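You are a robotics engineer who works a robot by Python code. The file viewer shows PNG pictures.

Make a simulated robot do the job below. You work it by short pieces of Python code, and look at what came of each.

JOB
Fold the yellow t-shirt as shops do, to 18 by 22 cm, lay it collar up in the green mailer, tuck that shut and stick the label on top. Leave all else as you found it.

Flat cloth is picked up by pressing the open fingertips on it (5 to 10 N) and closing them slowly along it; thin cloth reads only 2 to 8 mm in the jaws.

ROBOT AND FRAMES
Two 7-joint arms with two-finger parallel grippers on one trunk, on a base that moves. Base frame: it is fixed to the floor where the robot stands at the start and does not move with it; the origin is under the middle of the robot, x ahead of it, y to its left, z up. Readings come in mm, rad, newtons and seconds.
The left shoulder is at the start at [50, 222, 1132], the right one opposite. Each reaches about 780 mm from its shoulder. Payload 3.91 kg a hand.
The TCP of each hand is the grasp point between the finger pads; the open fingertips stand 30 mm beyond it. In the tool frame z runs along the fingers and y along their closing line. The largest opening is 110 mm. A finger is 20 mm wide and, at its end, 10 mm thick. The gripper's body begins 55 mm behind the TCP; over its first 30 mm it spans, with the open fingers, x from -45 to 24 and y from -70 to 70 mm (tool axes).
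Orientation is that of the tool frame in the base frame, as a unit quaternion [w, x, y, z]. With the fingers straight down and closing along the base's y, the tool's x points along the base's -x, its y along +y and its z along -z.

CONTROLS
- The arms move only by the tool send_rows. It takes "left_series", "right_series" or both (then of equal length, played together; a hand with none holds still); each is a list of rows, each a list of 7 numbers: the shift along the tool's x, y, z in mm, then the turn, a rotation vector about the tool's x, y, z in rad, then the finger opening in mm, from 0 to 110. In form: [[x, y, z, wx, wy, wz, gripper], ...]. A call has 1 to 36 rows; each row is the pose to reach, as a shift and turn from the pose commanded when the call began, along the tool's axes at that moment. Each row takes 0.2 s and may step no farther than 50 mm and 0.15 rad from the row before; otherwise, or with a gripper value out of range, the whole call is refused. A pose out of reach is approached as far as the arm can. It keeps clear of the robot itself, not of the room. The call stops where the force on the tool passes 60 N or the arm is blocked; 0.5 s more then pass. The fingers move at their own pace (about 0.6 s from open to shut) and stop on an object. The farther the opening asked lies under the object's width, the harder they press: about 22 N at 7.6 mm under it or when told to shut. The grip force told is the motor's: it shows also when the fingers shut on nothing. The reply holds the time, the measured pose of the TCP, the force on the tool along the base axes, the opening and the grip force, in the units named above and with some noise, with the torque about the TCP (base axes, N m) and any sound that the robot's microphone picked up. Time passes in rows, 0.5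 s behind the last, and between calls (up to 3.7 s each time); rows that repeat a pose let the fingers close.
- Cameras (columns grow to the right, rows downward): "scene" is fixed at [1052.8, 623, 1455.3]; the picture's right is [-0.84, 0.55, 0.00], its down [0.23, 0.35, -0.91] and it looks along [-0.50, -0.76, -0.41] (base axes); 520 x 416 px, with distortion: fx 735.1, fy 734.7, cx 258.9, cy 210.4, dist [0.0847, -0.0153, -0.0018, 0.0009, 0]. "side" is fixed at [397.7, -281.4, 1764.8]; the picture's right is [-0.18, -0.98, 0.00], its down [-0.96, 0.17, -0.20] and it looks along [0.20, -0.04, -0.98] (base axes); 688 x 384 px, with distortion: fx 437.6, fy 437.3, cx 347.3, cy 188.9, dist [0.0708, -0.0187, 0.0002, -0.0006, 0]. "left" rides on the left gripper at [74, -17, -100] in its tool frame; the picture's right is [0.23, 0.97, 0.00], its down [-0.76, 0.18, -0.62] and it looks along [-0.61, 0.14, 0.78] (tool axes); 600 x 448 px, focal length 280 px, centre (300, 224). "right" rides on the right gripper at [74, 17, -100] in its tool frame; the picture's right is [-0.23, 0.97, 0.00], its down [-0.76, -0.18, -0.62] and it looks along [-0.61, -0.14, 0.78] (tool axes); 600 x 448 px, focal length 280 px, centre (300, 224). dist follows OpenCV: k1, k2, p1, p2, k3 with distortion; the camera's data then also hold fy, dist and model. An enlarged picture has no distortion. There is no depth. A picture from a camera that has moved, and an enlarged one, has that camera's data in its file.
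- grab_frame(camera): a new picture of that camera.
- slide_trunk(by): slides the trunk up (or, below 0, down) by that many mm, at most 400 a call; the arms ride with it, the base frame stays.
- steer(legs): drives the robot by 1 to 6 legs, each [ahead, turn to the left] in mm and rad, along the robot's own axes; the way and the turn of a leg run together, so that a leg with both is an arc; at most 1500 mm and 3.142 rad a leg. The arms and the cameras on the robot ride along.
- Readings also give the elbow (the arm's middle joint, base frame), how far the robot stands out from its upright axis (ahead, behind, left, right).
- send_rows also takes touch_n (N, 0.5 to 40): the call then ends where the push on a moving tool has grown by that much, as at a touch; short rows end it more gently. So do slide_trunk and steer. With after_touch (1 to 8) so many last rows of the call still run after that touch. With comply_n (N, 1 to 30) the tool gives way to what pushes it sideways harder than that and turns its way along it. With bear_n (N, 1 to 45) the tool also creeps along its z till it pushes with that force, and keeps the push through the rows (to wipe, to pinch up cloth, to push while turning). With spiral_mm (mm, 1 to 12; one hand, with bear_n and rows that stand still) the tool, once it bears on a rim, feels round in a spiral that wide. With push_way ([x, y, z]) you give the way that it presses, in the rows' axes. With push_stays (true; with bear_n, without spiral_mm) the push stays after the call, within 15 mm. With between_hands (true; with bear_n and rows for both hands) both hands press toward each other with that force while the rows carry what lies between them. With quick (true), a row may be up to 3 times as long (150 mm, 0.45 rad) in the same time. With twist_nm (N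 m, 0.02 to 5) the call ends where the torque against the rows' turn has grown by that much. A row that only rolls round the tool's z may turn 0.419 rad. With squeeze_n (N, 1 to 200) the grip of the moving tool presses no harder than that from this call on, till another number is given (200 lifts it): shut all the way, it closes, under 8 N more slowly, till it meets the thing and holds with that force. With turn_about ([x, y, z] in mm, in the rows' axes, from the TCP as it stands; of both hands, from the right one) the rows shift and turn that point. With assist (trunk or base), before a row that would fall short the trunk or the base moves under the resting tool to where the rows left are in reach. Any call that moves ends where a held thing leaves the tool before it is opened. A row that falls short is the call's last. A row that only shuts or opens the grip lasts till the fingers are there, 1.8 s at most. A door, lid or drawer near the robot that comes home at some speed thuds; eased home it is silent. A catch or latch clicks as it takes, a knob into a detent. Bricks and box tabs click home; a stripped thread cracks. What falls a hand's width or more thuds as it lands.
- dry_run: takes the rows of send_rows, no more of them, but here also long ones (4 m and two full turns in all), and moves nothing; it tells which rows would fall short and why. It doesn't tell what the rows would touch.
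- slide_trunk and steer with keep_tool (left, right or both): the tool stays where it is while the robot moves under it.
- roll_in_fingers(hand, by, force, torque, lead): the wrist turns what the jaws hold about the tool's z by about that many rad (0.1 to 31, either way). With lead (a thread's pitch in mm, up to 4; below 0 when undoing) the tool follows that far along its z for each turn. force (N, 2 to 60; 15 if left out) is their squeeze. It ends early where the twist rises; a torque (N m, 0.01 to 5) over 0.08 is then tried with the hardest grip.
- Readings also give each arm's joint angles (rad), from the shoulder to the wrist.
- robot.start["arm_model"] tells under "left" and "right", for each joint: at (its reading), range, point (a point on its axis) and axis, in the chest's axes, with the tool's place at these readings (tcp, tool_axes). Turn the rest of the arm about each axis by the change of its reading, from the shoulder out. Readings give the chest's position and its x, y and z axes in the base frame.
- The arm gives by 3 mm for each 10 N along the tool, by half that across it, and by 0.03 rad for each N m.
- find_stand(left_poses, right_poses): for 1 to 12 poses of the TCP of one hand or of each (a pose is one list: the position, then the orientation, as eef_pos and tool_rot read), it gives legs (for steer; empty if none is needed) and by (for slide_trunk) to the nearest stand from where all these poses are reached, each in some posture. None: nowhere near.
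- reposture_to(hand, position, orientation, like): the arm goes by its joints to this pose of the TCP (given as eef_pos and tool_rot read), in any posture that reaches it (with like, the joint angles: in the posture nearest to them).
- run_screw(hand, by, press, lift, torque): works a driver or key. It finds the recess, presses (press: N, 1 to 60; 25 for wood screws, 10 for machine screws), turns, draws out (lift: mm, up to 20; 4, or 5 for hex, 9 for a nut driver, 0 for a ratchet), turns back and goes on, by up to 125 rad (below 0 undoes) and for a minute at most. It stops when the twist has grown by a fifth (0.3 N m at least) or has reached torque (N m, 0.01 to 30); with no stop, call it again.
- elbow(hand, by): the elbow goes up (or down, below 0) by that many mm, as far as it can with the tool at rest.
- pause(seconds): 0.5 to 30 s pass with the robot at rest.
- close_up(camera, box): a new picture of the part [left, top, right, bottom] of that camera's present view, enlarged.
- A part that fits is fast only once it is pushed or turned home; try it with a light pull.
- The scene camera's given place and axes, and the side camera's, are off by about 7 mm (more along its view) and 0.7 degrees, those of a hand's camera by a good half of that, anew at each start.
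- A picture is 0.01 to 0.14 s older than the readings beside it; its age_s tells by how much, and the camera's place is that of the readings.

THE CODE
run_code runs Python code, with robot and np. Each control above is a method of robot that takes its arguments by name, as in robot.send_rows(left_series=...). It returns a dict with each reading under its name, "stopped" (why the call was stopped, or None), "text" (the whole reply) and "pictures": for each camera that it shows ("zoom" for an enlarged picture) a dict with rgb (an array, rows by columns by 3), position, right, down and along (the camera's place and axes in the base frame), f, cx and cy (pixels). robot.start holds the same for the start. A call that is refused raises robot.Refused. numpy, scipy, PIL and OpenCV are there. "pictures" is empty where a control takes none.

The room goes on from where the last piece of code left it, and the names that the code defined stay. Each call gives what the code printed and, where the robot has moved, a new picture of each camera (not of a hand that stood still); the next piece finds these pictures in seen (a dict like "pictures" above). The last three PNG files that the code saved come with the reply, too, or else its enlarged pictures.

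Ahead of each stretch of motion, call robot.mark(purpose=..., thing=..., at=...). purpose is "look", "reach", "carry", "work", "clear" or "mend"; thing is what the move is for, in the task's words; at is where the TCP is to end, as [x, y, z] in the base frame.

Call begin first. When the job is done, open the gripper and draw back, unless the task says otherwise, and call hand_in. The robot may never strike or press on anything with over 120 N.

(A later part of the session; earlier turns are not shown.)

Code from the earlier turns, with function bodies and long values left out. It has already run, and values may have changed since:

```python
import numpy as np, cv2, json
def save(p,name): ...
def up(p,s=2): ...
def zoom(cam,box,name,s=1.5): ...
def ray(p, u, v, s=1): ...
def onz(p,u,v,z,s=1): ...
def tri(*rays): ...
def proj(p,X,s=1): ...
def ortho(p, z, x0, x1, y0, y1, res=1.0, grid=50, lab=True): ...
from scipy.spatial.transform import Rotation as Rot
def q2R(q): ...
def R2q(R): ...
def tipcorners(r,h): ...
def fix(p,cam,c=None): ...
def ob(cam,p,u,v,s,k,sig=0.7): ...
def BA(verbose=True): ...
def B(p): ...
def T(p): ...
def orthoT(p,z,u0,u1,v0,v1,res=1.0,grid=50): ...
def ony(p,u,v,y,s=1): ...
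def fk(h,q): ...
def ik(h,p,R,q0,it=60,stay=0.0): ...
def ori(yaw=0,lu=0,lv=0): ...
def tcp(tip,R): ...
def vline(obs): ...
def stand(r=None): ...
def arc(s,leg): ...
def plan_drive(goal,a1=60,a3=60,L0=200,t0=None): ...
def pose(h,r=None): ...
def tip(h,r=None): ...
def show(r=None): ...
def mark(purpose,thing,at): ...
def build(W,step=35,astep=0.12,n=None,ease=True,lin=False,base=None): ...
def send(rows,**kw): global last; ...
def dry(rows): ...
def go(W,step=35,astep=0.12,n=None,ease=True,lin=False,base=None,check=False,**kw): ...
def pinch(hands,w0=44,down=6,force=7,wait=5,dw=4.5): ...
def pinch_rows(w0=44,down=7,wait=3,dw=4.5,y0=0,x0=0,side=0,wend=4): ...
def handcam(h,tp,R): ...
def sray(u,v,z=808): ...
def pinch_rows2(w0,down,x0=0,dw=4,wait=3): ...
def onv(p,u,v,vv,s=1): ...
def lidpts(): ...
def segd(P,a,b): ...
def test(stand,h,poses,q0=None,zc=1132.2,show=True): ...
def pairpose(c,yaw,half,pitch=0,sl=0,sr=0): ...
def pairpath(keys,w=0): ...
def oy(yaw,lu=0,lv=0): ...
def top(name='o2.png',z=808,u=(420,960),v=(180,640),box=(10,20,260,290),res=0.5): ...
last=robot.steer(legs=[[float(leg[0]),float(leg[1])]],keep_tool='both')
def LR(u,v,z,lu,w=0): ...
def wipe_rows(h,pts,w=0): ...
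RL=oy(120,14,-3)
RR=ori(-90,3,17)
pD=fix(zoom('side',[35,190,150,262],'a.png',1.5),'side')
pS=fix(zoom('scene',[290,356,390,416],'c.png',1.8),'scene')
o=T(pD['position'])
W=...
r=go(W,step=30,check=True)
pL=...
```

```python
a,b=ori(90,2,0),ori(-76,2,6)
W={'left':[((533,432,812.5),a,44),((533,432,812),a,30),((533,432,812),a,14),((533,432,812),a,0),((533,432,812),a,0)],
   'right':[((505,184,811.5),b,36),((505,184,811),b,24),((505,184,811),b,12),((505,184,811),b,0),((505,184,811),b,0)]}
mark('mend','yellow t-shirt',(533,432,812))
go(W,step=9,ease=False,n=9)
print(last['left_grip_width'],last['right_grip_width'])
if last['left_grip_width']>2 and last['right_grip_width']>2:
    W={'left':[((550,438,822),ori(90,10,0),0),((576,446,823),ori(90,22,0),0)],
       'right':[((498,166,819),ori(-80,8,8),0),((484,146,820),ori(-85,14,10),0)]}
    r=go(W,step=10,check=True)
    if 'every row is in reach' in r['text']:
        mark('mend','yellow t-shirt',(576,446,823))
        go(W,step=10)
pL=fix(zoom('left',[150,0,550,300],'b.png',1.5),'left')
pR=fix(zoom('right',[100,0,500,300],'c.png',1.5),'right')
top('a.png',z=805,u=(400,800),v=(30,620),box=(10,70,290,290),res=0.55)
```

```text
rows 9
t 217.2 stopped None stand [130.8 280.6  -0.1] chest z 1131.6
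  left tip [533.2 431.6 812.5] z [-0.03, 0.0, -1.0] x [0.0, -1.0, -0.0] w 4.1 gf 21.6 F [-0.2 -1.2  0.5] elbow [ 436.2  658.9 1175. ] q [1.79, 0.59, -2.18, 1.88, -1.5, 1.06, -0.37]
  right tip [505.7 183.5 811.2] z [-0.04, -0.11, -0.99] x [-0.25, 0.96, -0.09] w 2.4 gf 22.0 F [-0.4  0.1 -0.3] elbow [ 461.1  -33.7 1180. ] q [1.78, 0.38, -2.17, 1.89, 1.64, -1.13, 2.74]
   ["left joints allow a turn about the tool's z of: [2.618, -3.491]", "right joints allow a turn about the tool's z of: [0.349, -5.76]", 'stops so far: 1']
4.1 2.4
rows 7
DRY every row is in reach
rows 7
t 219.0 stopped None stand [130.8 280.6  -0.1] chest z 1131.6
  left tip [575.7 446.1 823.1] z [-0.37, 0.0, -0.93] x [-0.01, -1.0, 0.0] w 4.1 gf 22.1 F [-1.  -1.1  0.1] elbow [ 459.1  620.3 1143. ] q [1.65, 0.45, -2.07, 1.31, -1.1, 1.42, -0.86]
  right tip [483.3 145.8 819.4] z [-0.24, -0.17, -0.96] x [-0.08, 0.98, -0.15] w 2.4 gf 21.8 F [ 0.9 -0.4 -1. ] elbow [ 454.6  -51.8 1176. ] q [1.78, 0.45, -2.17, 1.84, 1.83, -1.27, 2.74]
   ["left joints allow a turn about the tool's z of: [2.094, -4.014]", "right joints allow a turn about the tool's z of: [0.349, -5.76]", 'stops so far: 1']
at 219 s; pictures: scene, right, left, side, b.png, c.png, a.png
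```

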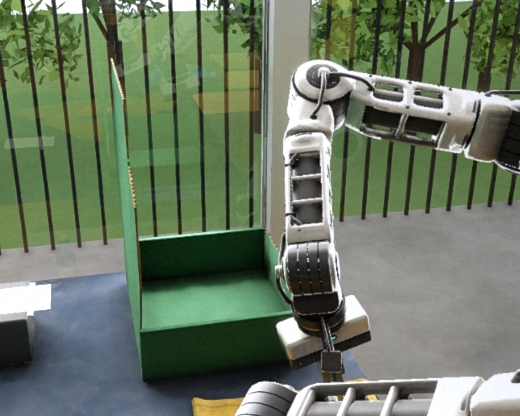

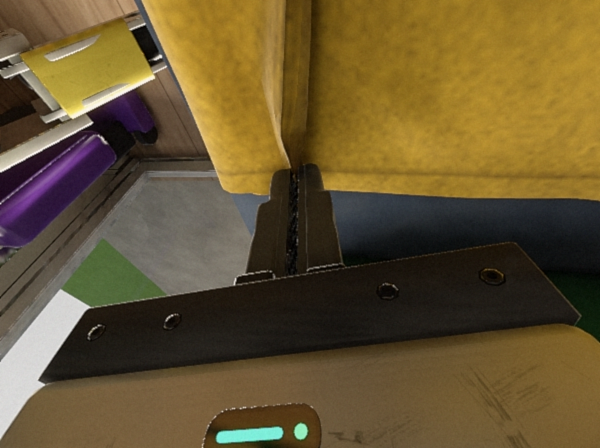

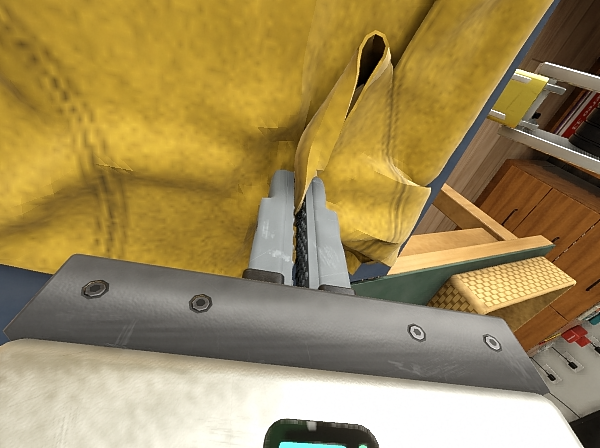

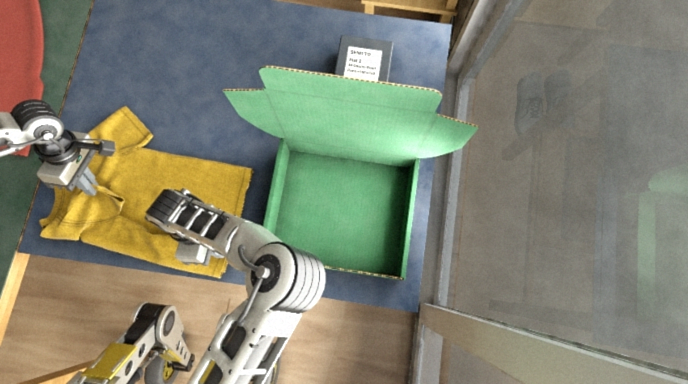

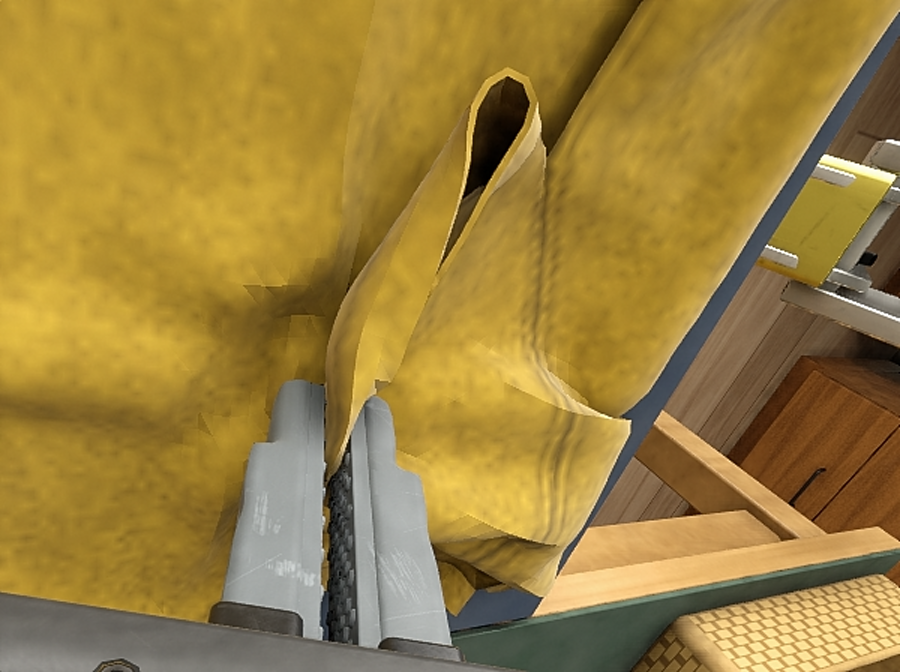

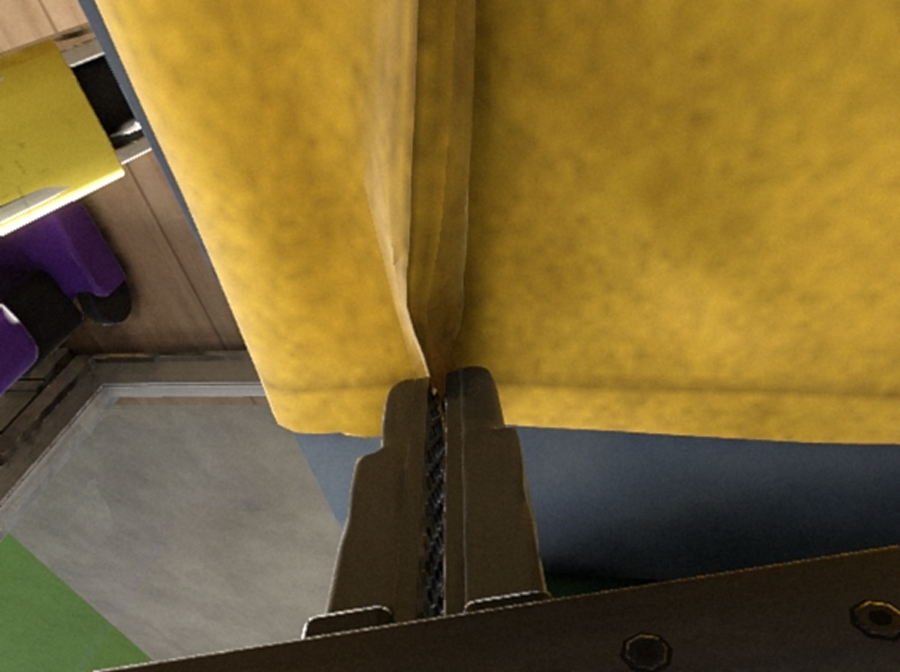

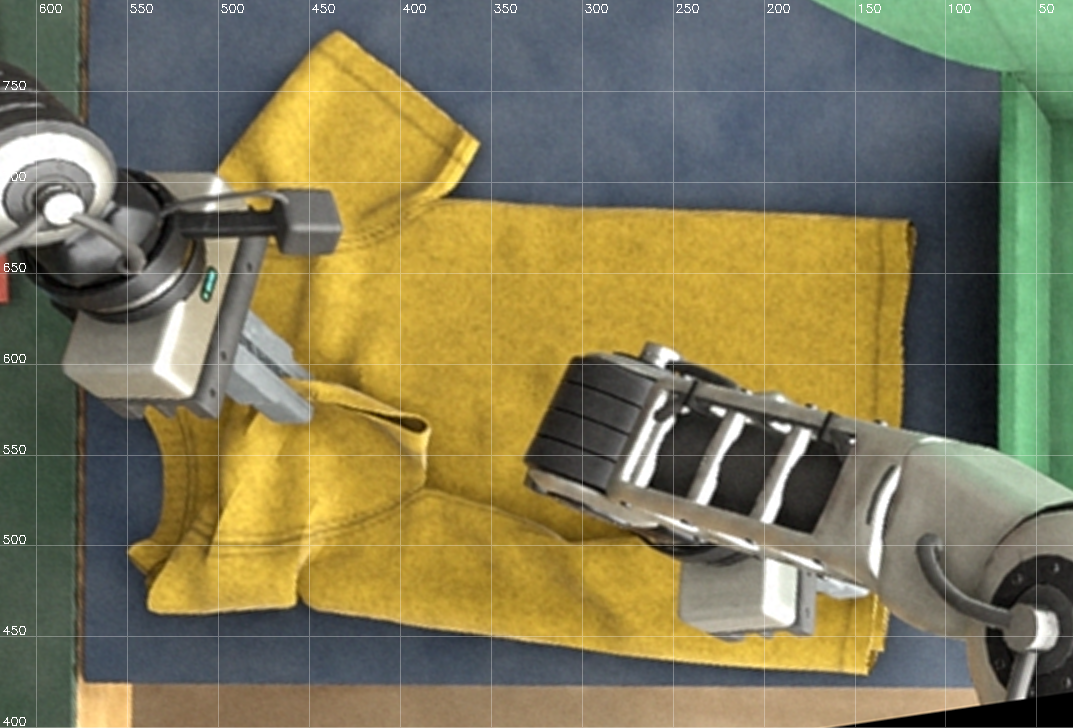

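```python
W={'left':[((556,445,822),ori(90,22,0),0),((553,445,822),ori(90,22,0),0),((553,445,823),ori(90,22,0),20),((580,445,842),ori(91,20,0),26),((650,442,872),ori(100,12,4),32),((735,441,852),oy(116,12,-3),34),((763,442,820),RL,34)],
   'right':[((483,146,819),ori(-85,14,10),0),((483,146,818),ori(-85,14,10),0),((484,146,818),ori(-85,14,10),18),((505,146,832),ori(-86,13,11),24),((570,143,860),ori(-88,8,14),30),((650,138,846),ori(-90,4,16),32),((674,135,820),RR,33)]}
r=go(W,step=24,check=True)
if 'every row is in reach' in r['text']:
    mark('reach','yellow t-shirt',(763,442,820))
    go(W,step=24)
    pL=fix(zoom('left',[150,50,450,274],'b.png',1.5),'left')
    pR=fix(zoom('right',[0,0,450,300],'c.png',1.5),'right')
    top('a.png',z=808,u=(400,800),v=(30,620),box=(10,70,290,290),res=0.55)
```

```text
rows 14
DRY every row is in reach
rows 14
t 223.0 stopped None stand [130.8 280.6  -0.1] chest z 1133.5
  left tip [762.9 443.1 818.7] z [0.08, -0.23, -0.97] x [0.5, -0.83, 0.24] w 32.4 gf 0.1 F [-1.8 -1.9  1. ] elbow [ 474.8  562.2 1105. ] q [1.5, 0.25, -1.96, 0.59, -1.05, 1.15, -0.79]
  right tip [674.1 134.6 820.5] z [-0.05, -0.29, -0.96] x [0.01, 0.96, -0.29] w 34.1 gf 0.1 F [ 1.7  0.9 -0.2] elbow [ 478.8   31.6 1146. ] q [1.65, 0.16, -2.16, 1.02, 1.79, -1.38, 2.39]
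   ["left joints allow a turn about the tool's z of: [2.094, -3.84]", "right joints allow a turn about the tool's z of: [0.698, -5.411]", 'stops so far: 1']
at 223 s; pictures: scene, right, left, side, b.png, c.png, a.png
```

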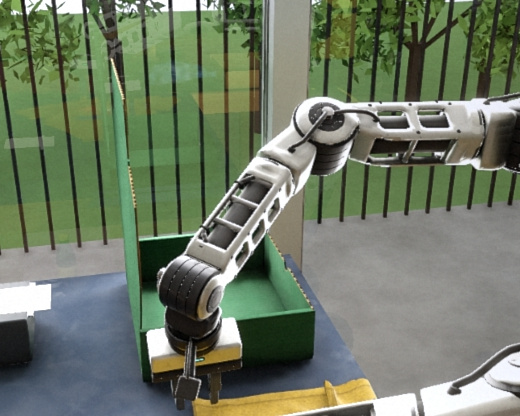

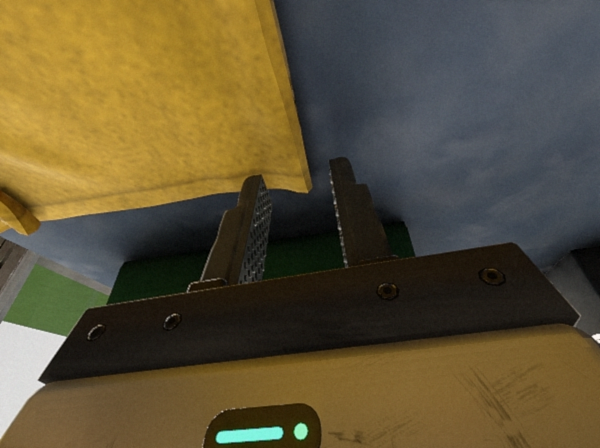

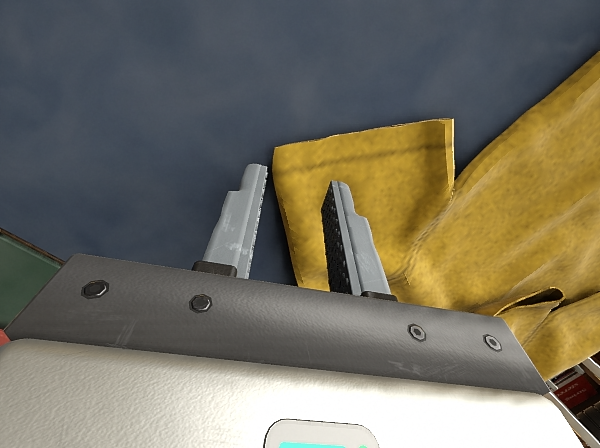

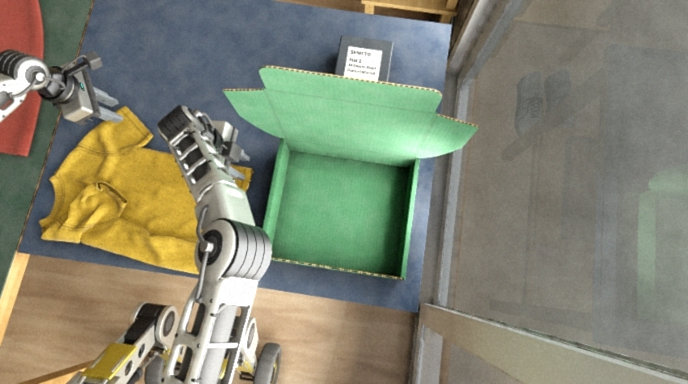

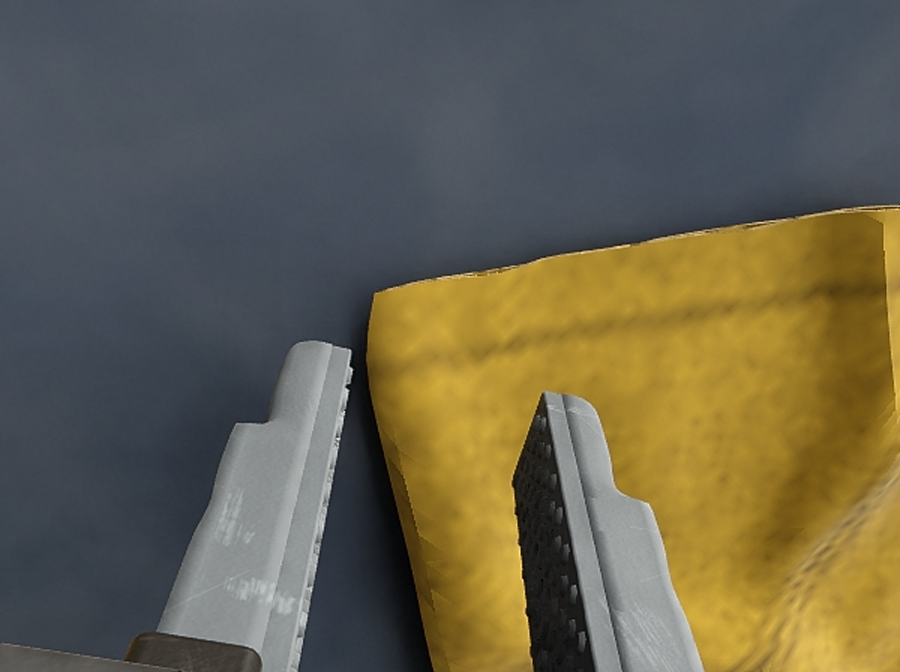

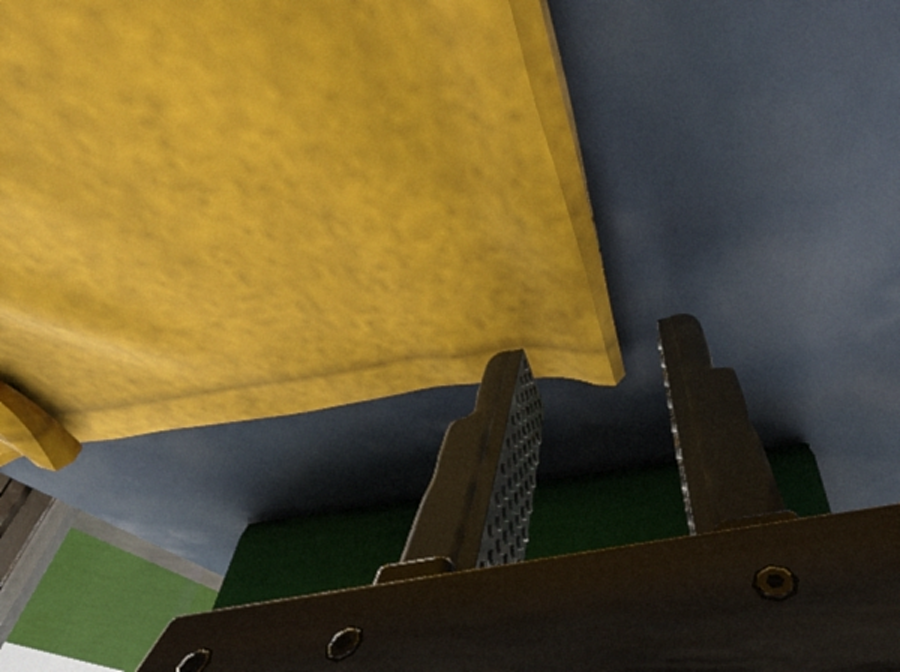

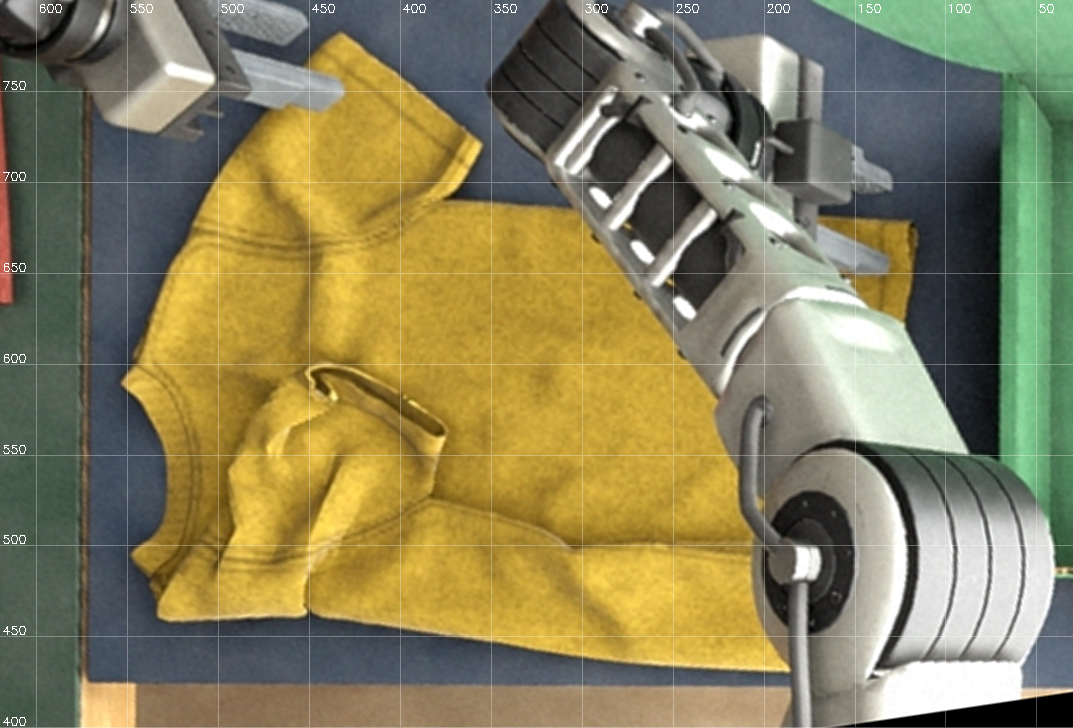

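```python
mark('reach','yellow t-shirt',(764,440,805))
send({'left_series':pinch_rows2(34,11.5),'right_series':pinch_rows2(34,13.5)},bear_n=7)
pL=fix(zoom('left',[200,80,400,230],'b.png',1.5),'left')
pR=fix(zoom('right',[200,80,400,230],'c.png',1.5),'right')
top('a.png',z=808,u=(400,800),v=(30,620),box=(10,70,290,290),res=0.55)
```

```text
t 231.3 stopped None stand [130.8 280.6  -0.1] chest z 1133.5
  left tip [764.2 437.4 804. ] z [0.08, -0.24, -0.97] x [0.5, -0.83, 0.25] w 5.5 gf 2.7 F [-2.1 -0.4  7.2] elbow [ 476.2  549.  1092. ] q [1.45, 0.21, -1.94, 0.51, -1.05, 1.15, -0.84]
  right tip [673.  129.5 805. ] z [-0.05, -0.29, -0.95] x [0.0, 0.96, -0.29] w 6.0 gf 3.6 F [-0.1  0.1  7.2] elbow [ 479.7   31.9 1135. ] q [1.61, 0.16, -2.16, 1.0, 1.76, -1.36, 2.38]
   ["left joints allow a turn about the tool's z of: [2.094, -3.84]", "right joints allow a turn about the tool's z of: [0.698, -5.236]", 'stops so far: 1']
at 231 s; pictures: scene, right, left, side, b.png, c.png, a.png
```

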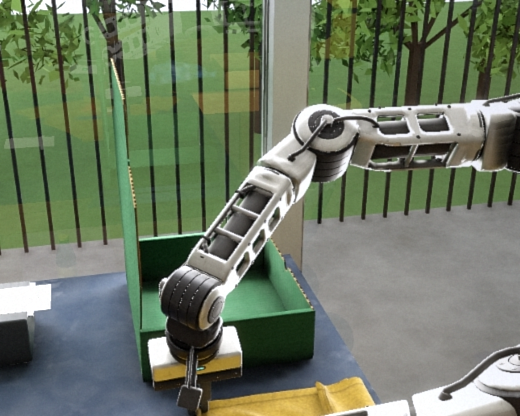

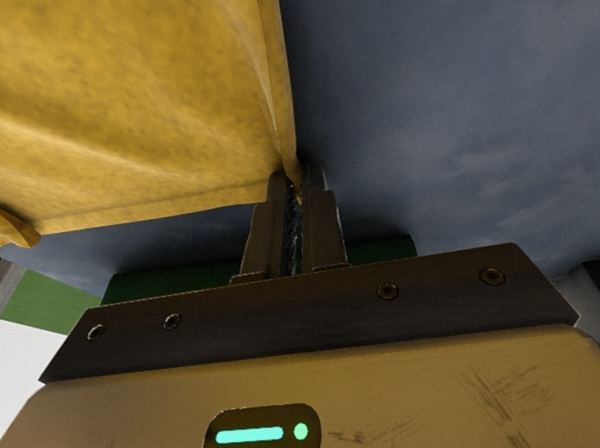

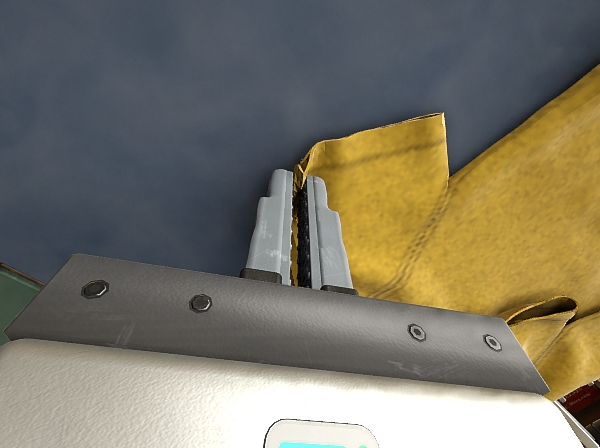

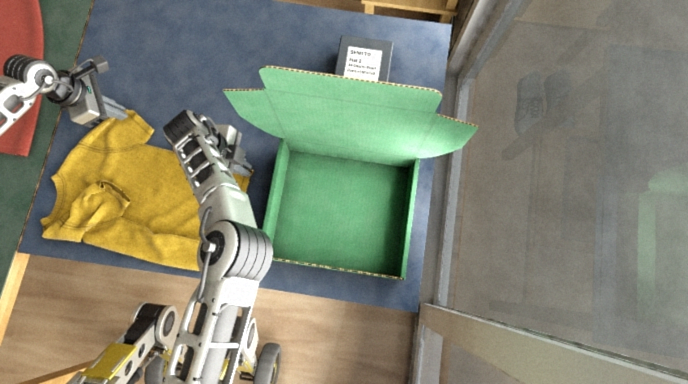

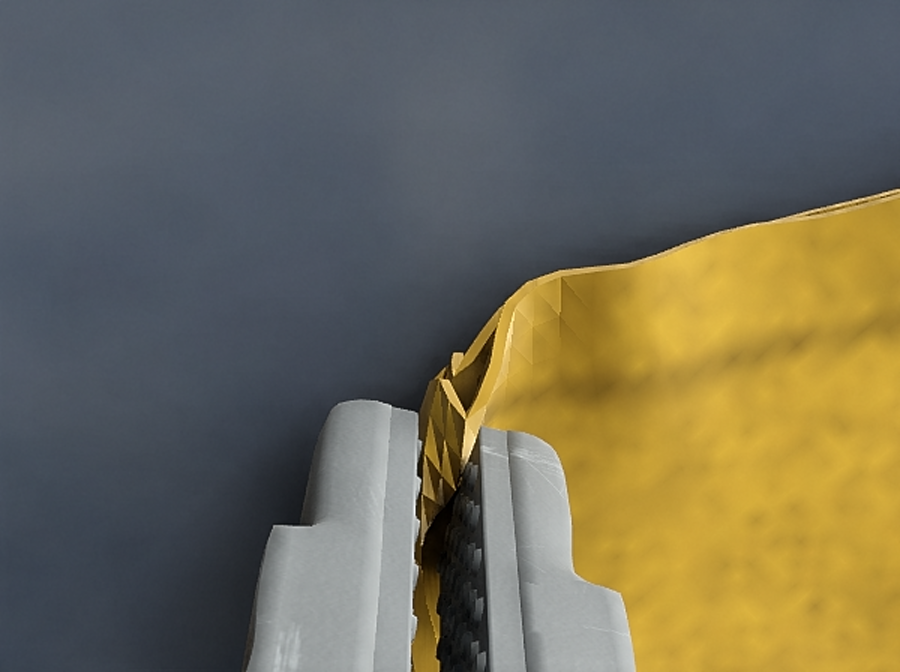

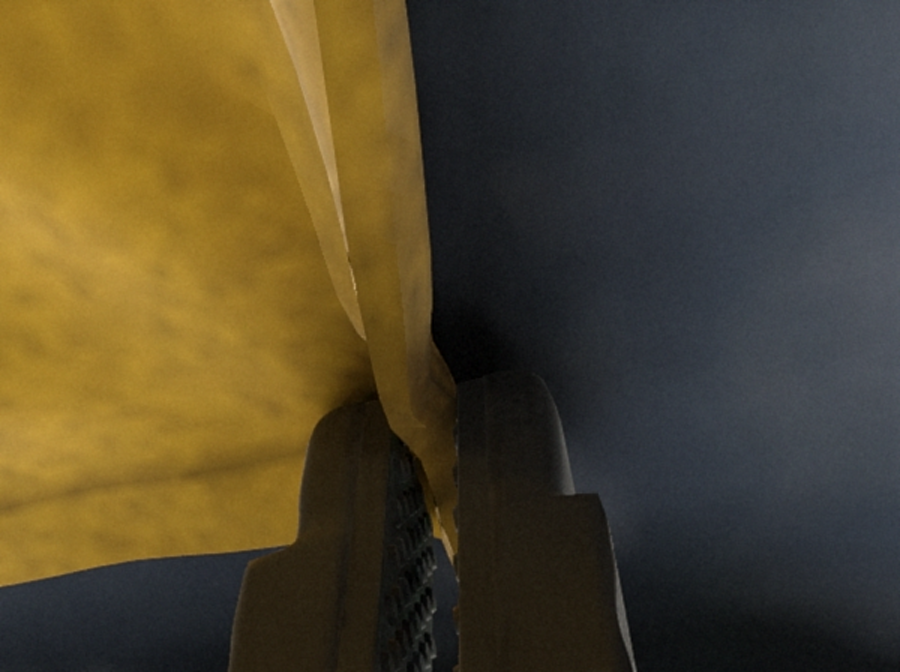

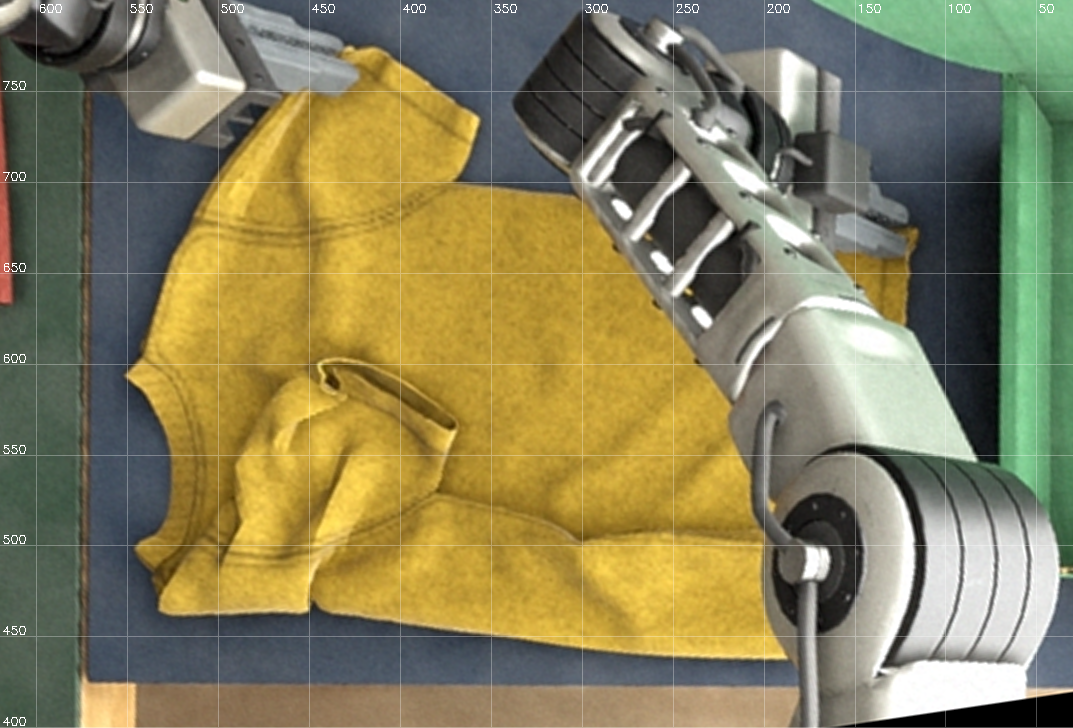

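```python
tl,tr=tip('left'),tip('right')
W={'left':[(tl+[0,0,1],pose('left')[1],0),((755,438,830),oy(118,16,0),0),((715,441,885),oy(108,22,6),0),((655,445,910),oy(92,26,12),0),((595,449,898),oy(78,22,18),0),((550,451,865),oy(68,15,22),0),((526,452,836),oy(64,10,24),0)],
   'right':[(tr+[0,0,1],pose('right')[1],0),((668,130,819),ori(-90,1,17),0),((652,131,841),ori(-89,-4,16),0),((625,133,853),ori(-88,-10,14),0),((598,135,849),ori(-87,-16,12),0),((577,136,836),ori(-86,-22,10),0),((565,137,823),ori(-85,-27,9),0)]}
r=go(W,step=24,check=True)
if 'every row is in reach' in r['text']:
    mark('work','yellow t-shirt',(526,452,836))
    go(W,step=24)
    pL=fix(zoom('left',[0,0,600,448],'b.png',1.5),'left')
    pR=fix(zoom('right',[0,0,600,448],'c.png',1.5),'right')
    top('a.png',z=810,u=(400,800),v=(30,620),box=(10,70,290,290),res=0.55)
```

```text
rows 16
DRY every row is in reach
rows 16
t 235.1 stopped None stand [130.8 280.6  -0.1] chest z 1132.6
  left tip [526.5 452.4 832. ] z [0.28, -0.32, -0.9] x [-0.49, -0.86, 0.15] w 2.9 gf 22.0 F [-0.1 -1.3  1.7] elbow [ 343.9  758.3 1147. ] q [1.73, 1.06, -2.15, 2.21, -1.97, 0.76, -0.78]
  right tip [565.2 136.7 818.7] z [0.45, -0.14, -0.88] x [-0.08, 0.98, -0.2] w 2.4 gf 21.6 F [4.3 0.5 1.1] elbow [ 421.7 -109.7 1083. ] q [1.38, 0.68, -1.81, 2.11, 0.77, -1.47, 3.01]
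   ["left joints allow a turn about the tool's z of: [2.269, -3.84]", "right joints allow a turn about the tool's z of: [1.222, -6.283]", 'stops so far: 1']
at 235 s; pictures: scene, right, left, side, b.png, c.png, a.png
```

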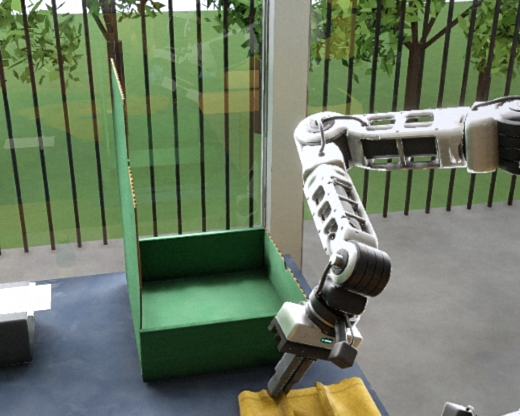

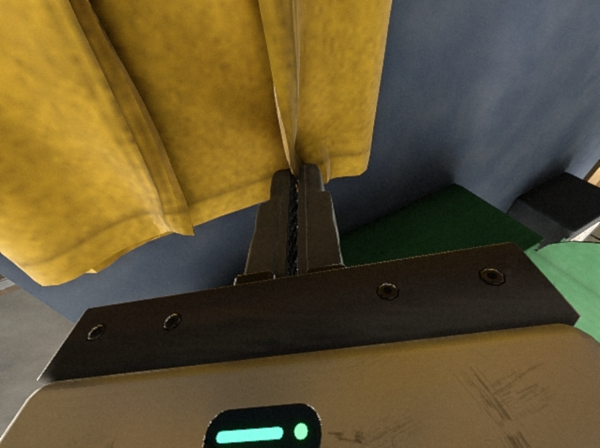

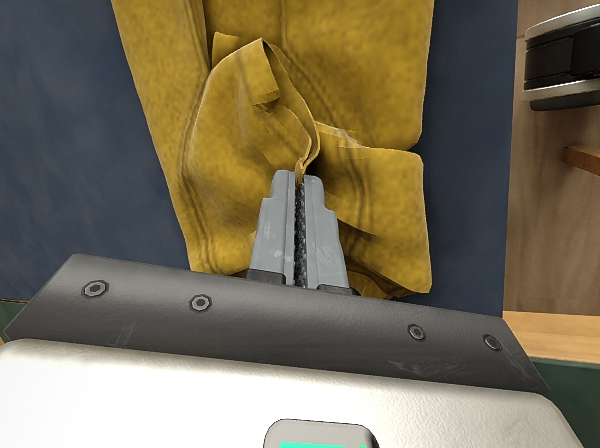

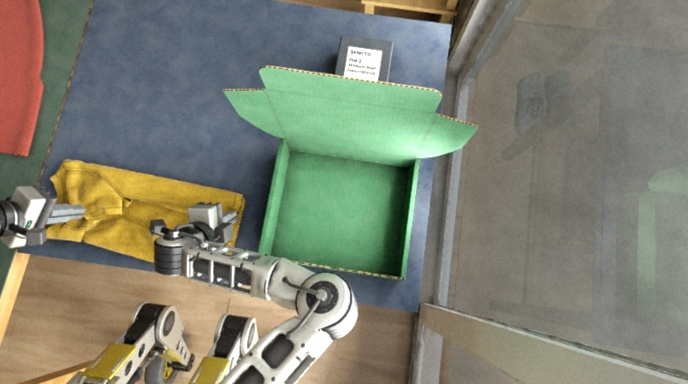

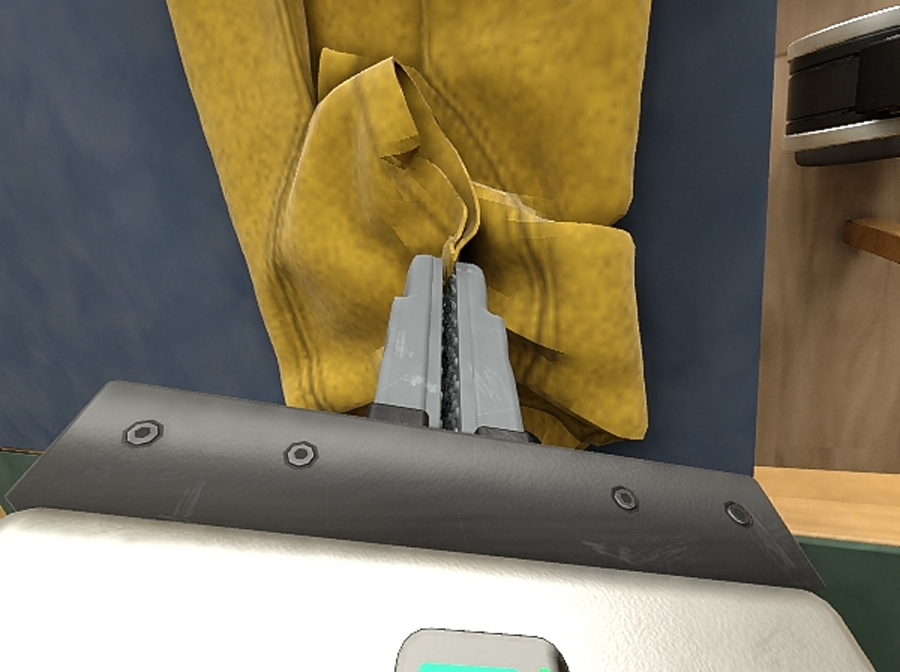

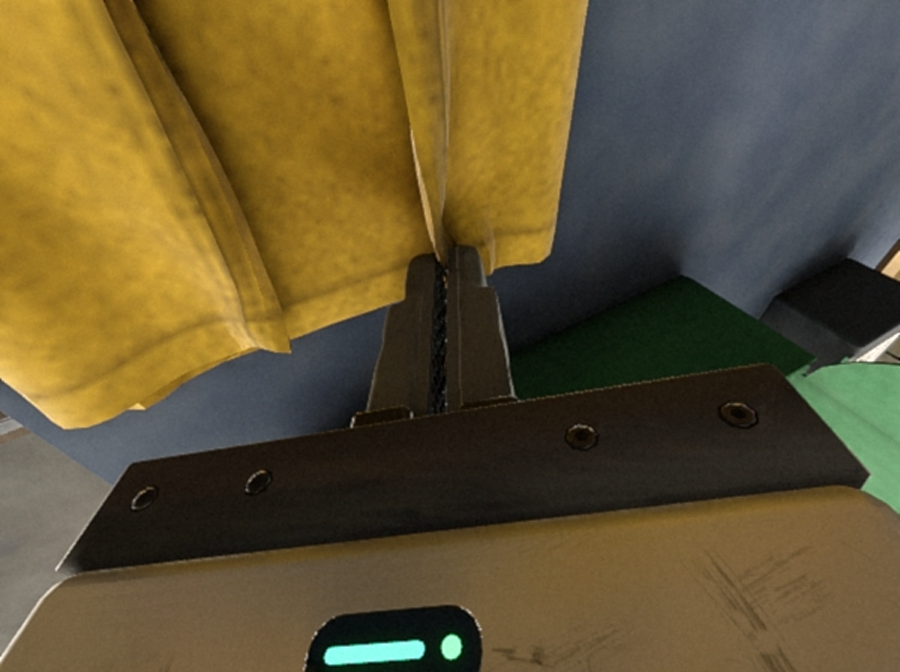

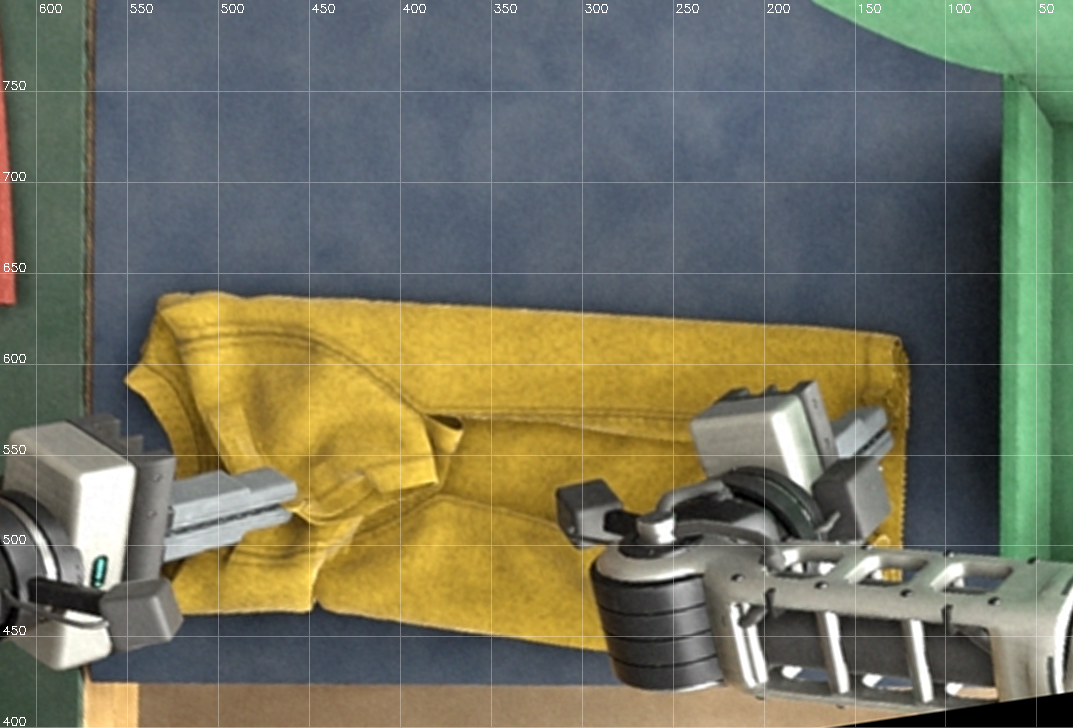

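```python
S_=stand()
ql0=np.array(last['left_joint angles']);qr0=np.array([1.7,0.6,-1.9,2.1,1.5,-1.3,1.3])
keys=[((527,131,805),-3.5,72,8,7,8),((530,160,990),-3.5,72,0,7,8),((538,290,965),-3.5,72,-12,7,8),((545,385,840),-3.5,72,-22,7,8),((545,400,810),-3.5,72,-18,7,8),((560,250,1000),-2,72,0,5,10),((590,200,1100),0,72,10,2,13)]
P_=pairpath(keys)
test(S_,'left',[(w[0].round(),w[1]) for w in P_['left']],ql0);test(S_,'right',[(w[0].round(),w[1]) for w in P_['right']],qr0)
l,r_=pairpose((527,133,832),-3.5,72,8,7,8)
W={'left':[((526,452,832),oy(64,10,24),20),((518,461,858),oy(62,9,22),26),((550,400,895),oy(42,5,10),34),((595,260,890),oy(14,6,-2),40),(l[0]+[0,12,22],l[1],40),(l[0],l[1],40)],
   'right':[((561,137,819),ori(-85,-27,9),18),((545,140,845),ori(-82,-25,8),24),((490,143,872),ori(-52,-16,0),34),((458,143,868),ori(-20,-9,-6),40),(r_[0]+[0,0,15],r_[1],40),(r_[0],r_[1],40)]}
r=go(W,step=30,check=True)
```

```text
left [599. 127. 805.] err 33 0.12 [1.28, -0.36, -1.46, 0.66, -1.89, 1.57, -2.12] elbow [ 441.6  378.3 1056.5] lid clr 85
left [602. 156. 990.] err 0 0.00 [1.71, -0.36, -1.48, 0.59, -1.43, 1.77, -2.22] elbow [ 449.6  378.2 1170.9] lid clr 107
left [610. 286. 965.] err 0 0.00 [1.57, 0.27, -1.41, 1.29, -1.4, 1.62, -2.17] elbow [ 473.6  561.9 1134.8] lid clr 200
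left [617. 381. 840.] err 0 0.00 [1.28, 0.58, -1.41, 1.38, -1.43, 1.37, -2.49] elbow [ 430.8  649.7 1061. ] lid clr 311
left [617. 396. 810.] err 0 0.00 [1.26, 0.58, -1.45, 1.35, -1.49, 1.36, -2.5] elbow [ 430.   647.7 1054.3] lid clr 312
left [ 632.  247. 1000.] err 0 0.00 [1.7, -0.04, -1.45, 0.92, -1.46, 1.79, -2.19] elbow [ 475.2  470.3 1171.6] lid clr 147
left [ 662.  200. 1100.] err 24 0.11 [1.95, -0.36, -1.57, 0.41, -1.41, 1.88, -2.36] elbow [ 433.5  378.2 1231.4] lid clr 170
right [455. 135. 805.] err 0 0.00 [1.57, 0.88, -2.04, 2.32, 1.08, -1.1, 1.62] elbow [ 382.6 -160.7 1122.4] lid clr 267
right [458. 164. 990.] err 0 0.00 [2.0, 0.71, -1.71, 2.28, 1.77, -1.48, 1.61] elbow [ 398.  -120.7 1229.9] lid clr 274
right [466. 294. 965.] err 0 0.00 [1.96, 0.06, -1.75, 1.85, 1.81, -1.56, 1.77] elbow [ 457.9   59.9 1241.2] lid clr 235
right [473. 389. 840.] err 1 0.01 [1.25, -0.36, -1.57, 1.25, 1.14, -1.97, 1.61] elbow [ 437.9  181.6 1046.1] lid clr 259
right [473. 404. 810.] err 2 0.01 [1.16, -0.36, -1.57, 1.22, 1.04, -1.89, 1.59] elbow [ 429.6  181.6 1024.6] lid clr 267
right [ 488.  253. 1000.] err 0 0.00 [1.47, 0.3, -1.18, 2.03, 1.46, -1.96, 1.68] elbow [ 468.9  -14.1 1111.4] lid clr 220
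right [ 518.  200. 1100.] err 0 0.00 [1.58, 0.51, -0.93, 1.98, 1.63, -1.97, 1.47] elbow [ 447.2  -74.1 1147.3] lid clr 233
rows 18
DRY left hand would fall short: row 16, 17, 18 (row 16: joint 2 at its end (1 is at the shoulder); short by 25.0 mm and 0.07 rad; no clear posture reaches the last pose from here; with assist the robot looks for a place from which the rows are in reach)
at 235 s; pictures: scene, side
```

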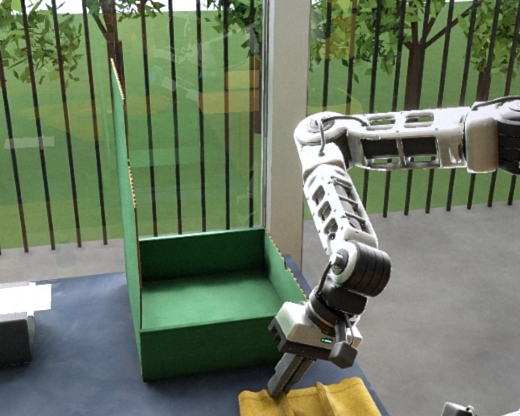

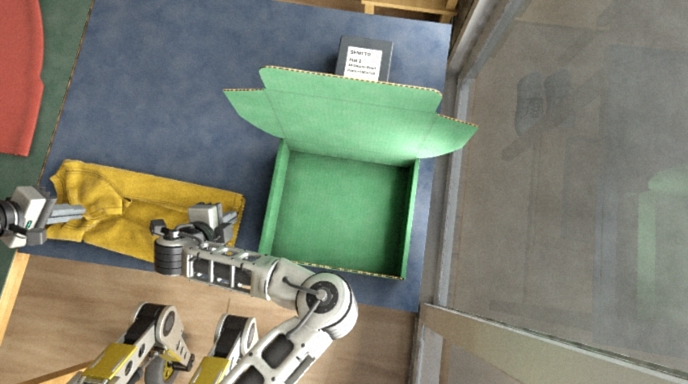

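```python
def ikerr(S,h,tp,R,q,zc=1132.2):
    su,sv,hd=S;Rs=Rot.from_euler('z',hd,degrees=True).as_matrix();c=np.array([su,sv,zc])
    q,ep,er,pts=ik(h,Rs.T@(tcp(tp,R)-c),Rs.T@R,np.array(q))
    return q,ep+er*200,[Rs@p+c for p in pts]
QL=np.array([1.6,0.3,-1.6,1.4,-1.4,1.4,-2.0]);QR=np.array([1.7,0.5,-1.8,2.0,1.5,-1.4,1.5])
def evalS(S,keys,verbose=False):
    worst=0;mq=9
    for k in keys:
        l,r=pairpose(*k)
        ql,el,pl=ikerr(S,'left',*l,QL);qr,er,pr=ikerr(S,'right',*r,QR)
        worst=max(worst,el,er);mq=min(mq,ql[3]-0.3,qr[3]-0.3,2.47-ql[3],2.47-qr[3],ql[1]+0.36,qr[1]+0.36)
        if verbose: print(k[0],'L',round(el),ql.round(2).tolist(),pl[3].round(),'R',round(er),qr.round(2).tolist(),pr[3].round())
    return round(worst,1),round(mq,2)
K1=[((527,131,805),-3.5,72,8,7,8),((530,150,1030),-3.5,72,0,7,8),((542,345,840),-3.5,72,-22,7,8),((542,360,810),-3.5,72,-18,7,8),((570,200,1100),0,72,0,3,12)]
K2=[((590,60,1100),0,72,5,0,15),((595,-10,1000),0,72,10,0,15),((595,-180,835),0,72,18,0,15)]
import itertools,time
t0=time.time()
for hd in (-10,-20,-30,-40):
  for su in (130,170,210):
    print(hd,su,[(sv,evalS((su,sv,hd),K1),evalS((su,sv,hd),K2)[0]) for sv in (200,240,280,320)])
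print(time.time()-t0)
```

```text
-10 130 [(200, (np.float64(149.6), np.float64(-0.0)), np.float64(261.3)), (240, (np.float64(88.5), np.float64(-0.0)), np.float64(310.0)), (280, (np.float64(17.0), np.float64(-0.0)), np.float64(348.6)), (320, (np.float64(32.7), np.float64(-0.0)), np.float64(393.8))]
-10 170 [(200, (np.float64(135.0), np.float64(-0.0)), np.float64(242.4)), (240, (np.float64(56.3), np.float64(-0.0)), np.float64(301.2)), (280, (np.float64(14.7), np.float64(-0.0)), np.float64(347.0)), (320, (np.float64(11.9), np.float64(-0.0)), np.float64(386.6))]
-10 210 [(200, (np.float64(100.4), np.float64(-0.0)), np.float64(234.0)), (240, (np.float64(58.9), np.float64(-0.0)), np.float64(294.3)), (280, (np.float64(18.9), np.float64(-0.0)), np.float64(345.0)), (320, (np.float64(0.3), np.float64(-0.0)), np.float64(378.2))]
-20 130 [(200, (np.float64(231.7), np.float64(-0.0)), np.float64(197.5)), (240, (np.float64(163.6), np.float64(-0.0)), np.float64(238.1)), (280, (np.float64(101.8), np.float64(-0.0)), np.float64(276.8)), (320, (np.float64(27.8), np.float64(-0.0)), np.float64(313.6))]
-20 170 [(200, (np.float64(201.7), np.float64(-0.0)), np.float64(183.7)), (240, (np.float64(105.1), np.float64(-0.0)), np.float64(220.0)), (280, (np.float64(63.1), np.float64(-0.0)), np.float64(265.5)), (320, (np.float64(22.1), np.float64(-0.0)), np.float64(307.6))]
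-20 210 [(200, (np.float64(143.6), np.float64(-0.0)), np.float64(171.7)), (240, (np.float64(102.5), np.float64(-0.0)), np.float64(216.0)), (280, (np.float64(61.9), np.float64(-0.0)), np.float64(261.0)), (320, (np.float64(22.2), np.float64(-0.0)), np.float64(305.0))]
-30 130 [(200, (np.float64(307.4), np.float64(-0.0)), np.float64(147.8)), (240, (np.float64(234.9), np.float64(-0.0)), np.float64(184.1)), (280, (np.float64(166.5), np.float64(-0.0)), np.float64(221.5)), (320, (np.float64(103.9), np.float64(-0.0)), np.float64(259.5))]
-30 170 [(200, (np.float64(189.6), np.float64(-0.0)), np.float64(129.3)), (240, (np.float64(151.4), np.float64(-0.0)), np.float64(167.0)), (280, (np.float64(107.6), np.float64(-0.0)), np.float64(205.6)), (320, (np.float64(67.2), np.float64(-0.0)), np.float64(244.4))]
-30 210 [(200, (np.float64(180.0), np.float64(-0.0)), np.float64(114.4)), (240, (np.float64(139.7), np.float64(-0.0)), np.float64(153.7)), (280, (np.float64(100.8), np.float64(-0.0)), np.float64(192.8)), (320, (np.float64(61.6), np.float64(-0.0)), np.float64(232.4))]
-40 130 [(200, (np.float64(231.8), np.float64(-0.0)), np.float64(107.2)), (240, (np.float64(195.1), np.float64(-0.0)), np.float64(142.2)), (280, (np.float64(206.0), np.float64(-0.0)), np.float64(177.7)), (320, (np.float64(169.7), np.float64(-0.0)), np.float64(213.3))]
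-40 170 [(200, (np.float64(208.6), np.float64(-0.0)), np.float64(87.2)), (240, (np.float64(178.8), np.float64(-0.0)), np.float64(122.8)), (280, (np.float64(146.6), np.float64(-0.0)), np.float64(159.9)), (320, (np.float64(107.8), np.float64(-0.0)), np.float64(197.2))]
-40 210 [(200, (np.float64(191.6), np.float64(-0.0)), np.float64(72.4)), (240, (np.float64(158.0), np.float64(-0.0)), np.float64(105.7)), (280, (np.float64(132.6), np.float64(-0.0)), np.float64(143.6)), (320, (np.float64(96.4), np.float64(-0.0)), np.float64(182.3))]
20.33989405632019
at 235 s; pictures: none, as the robot has not moved
```

```python
K1=[((527,131,805),-3.5,72,7,3,12),((530,150,1030),-3.5,72,0,3,12),((542,345,840),-3.5,72,-22,5,10),((542,360,810),-3.5,72,-18,5,10),((550,220,1100),0,72,0,3,12)]
for leg_ in ([40,0],[60,0],[80,0],[60,-0.06],[80,-0.06],[80,-0.12]):
    S_=arc(stand(),leg_);print(leg_,np.round(S_),evalS(S_,K1))
evalS(arc(stand(),[70,-0.04]),K1,True)
for S_ in [(230,110,-35),(230,110,-45),(250,110,-40),(230,80,-35),(260,130,-45),(260,150,-50),(280,150,-55)]:
    print(S_,evalS(S_,K2))
evalS((250,110,-45),K2,True)
```

```text
[40, 0] [171. 280.  -0.] (np.float64(23.4), np.float64(-0.0))
[60, 0] [191. 280.  -0.] (np.float64(23.7), np.float64(-0.0))
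[80, 0] [211. 280.  -0.] (np.float64(42.0), np.float64(-0.0))
[60, -0.06] [191. 279.  -4.] (np.float64(9.8), np.float64(-0.0))
[80, -0.06] [211. 278.  -4.] (np.float64(28.2), np.float64(-0.0))
[80, -0.12] [211. 276.  -7.] (np.float64(14.2), np.float64(-0.0))
(527, 131, 805) L 0 [1.44, -0.35, -1.83, 0.93, -1.53, 1.46, -1.86] [ 525.  367. 1092.] R 24 [1.49, 0.8, -2.07, 2.47, 0.88, -1.22, 1.86] [ 452. -155. 1104.]
(530, 150, 1030) L 0 [1.85, -0.16, -1.53, 1.15, -1.27, 1.7, -1.83] [ 537.  421. 1213.] R 1 [2.06, 0.7, -1.47, 2.47, 1.93, -1.58, 1.81] [ 446. -129. 1247.]
(542, 345, 840) L 0 [1.39, 0.72, -1.63, 1.8, -1.46, 1.14, -2.17] [ 499.  671. 1088.] R 0 [1.54, -0.36, -1.85, 1.61, 1.53, -1.72, 1.96] [ 518.  167. 1119.]
(542, 360, 810) L 0 [1.37, 0.71, -1.68, 1.77, -1.53, 1.14, -2.16] [ 500.  668. 1082.] R 0 [1.45, -0.36, -1.88, 1.58, 1.41, -1.67, 1.97] [ 515.  166. 1093.]
(550, 220, 1100) L 0 [1.96, 0.05, -1.47, 1.23, -1.18, 1.82, -1.85] [ 535.  482. 1247.] R 0 [2.14, 0.44, -1.37, 2.16, 2.04, -1.67, 1.73] [ 468.  -65. 1285.]
(230, 110, -35) (np.float64(0.3), np.float64(0.04))
(230, 110, -45) (np.float64(0.3), np.float64(0.19))
(250, 110, -40) (np.float64(0.2), np.float64(0.29))
(230, 80, -35) (np.float64(0.2), np.float64(0.24))
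(260, 130, -45) (np.float64(0.2), np.float64(0.3))
(260, 150, -50) (np.float64(0.3), np.float64(0.29))
(280, 150, -55) (np.float64(0.2), np.float64(0.26))
(590, 60, 1100) L 0 [2.14, 1.04, -1.56, 2.02, -1.06, 1.97, -1.29] [ 717.  307. 1222.] R 0 [2.04, -0.14, -1.26, 1.79, 1.86, -1.52, 1.25] [ 353. -223. 1270.]
(595, -10, 1000) L 0 [1.89, 0.83, -1.68, 1.92, -1.27, 1.79, -1.26] [ 733.  232. 1198.] R 0 [1.81, 0.12, -1.48, 2.01, 1.66, -1.31, 1.16] [ 322. -297. 1203.]
(595, -180, 835) L 0 [1.53, 0.12, -1.84, 0.97, -1.43, 1.63, -1.51] [ 663.   32. 1114.] R 0 [1.46, 0.56, -1.76, 1.84, 1.57, -0.98, 0.49] [ 212. -367. 1100.]
at 235 s; pictures: none, as the robot has not moved
```

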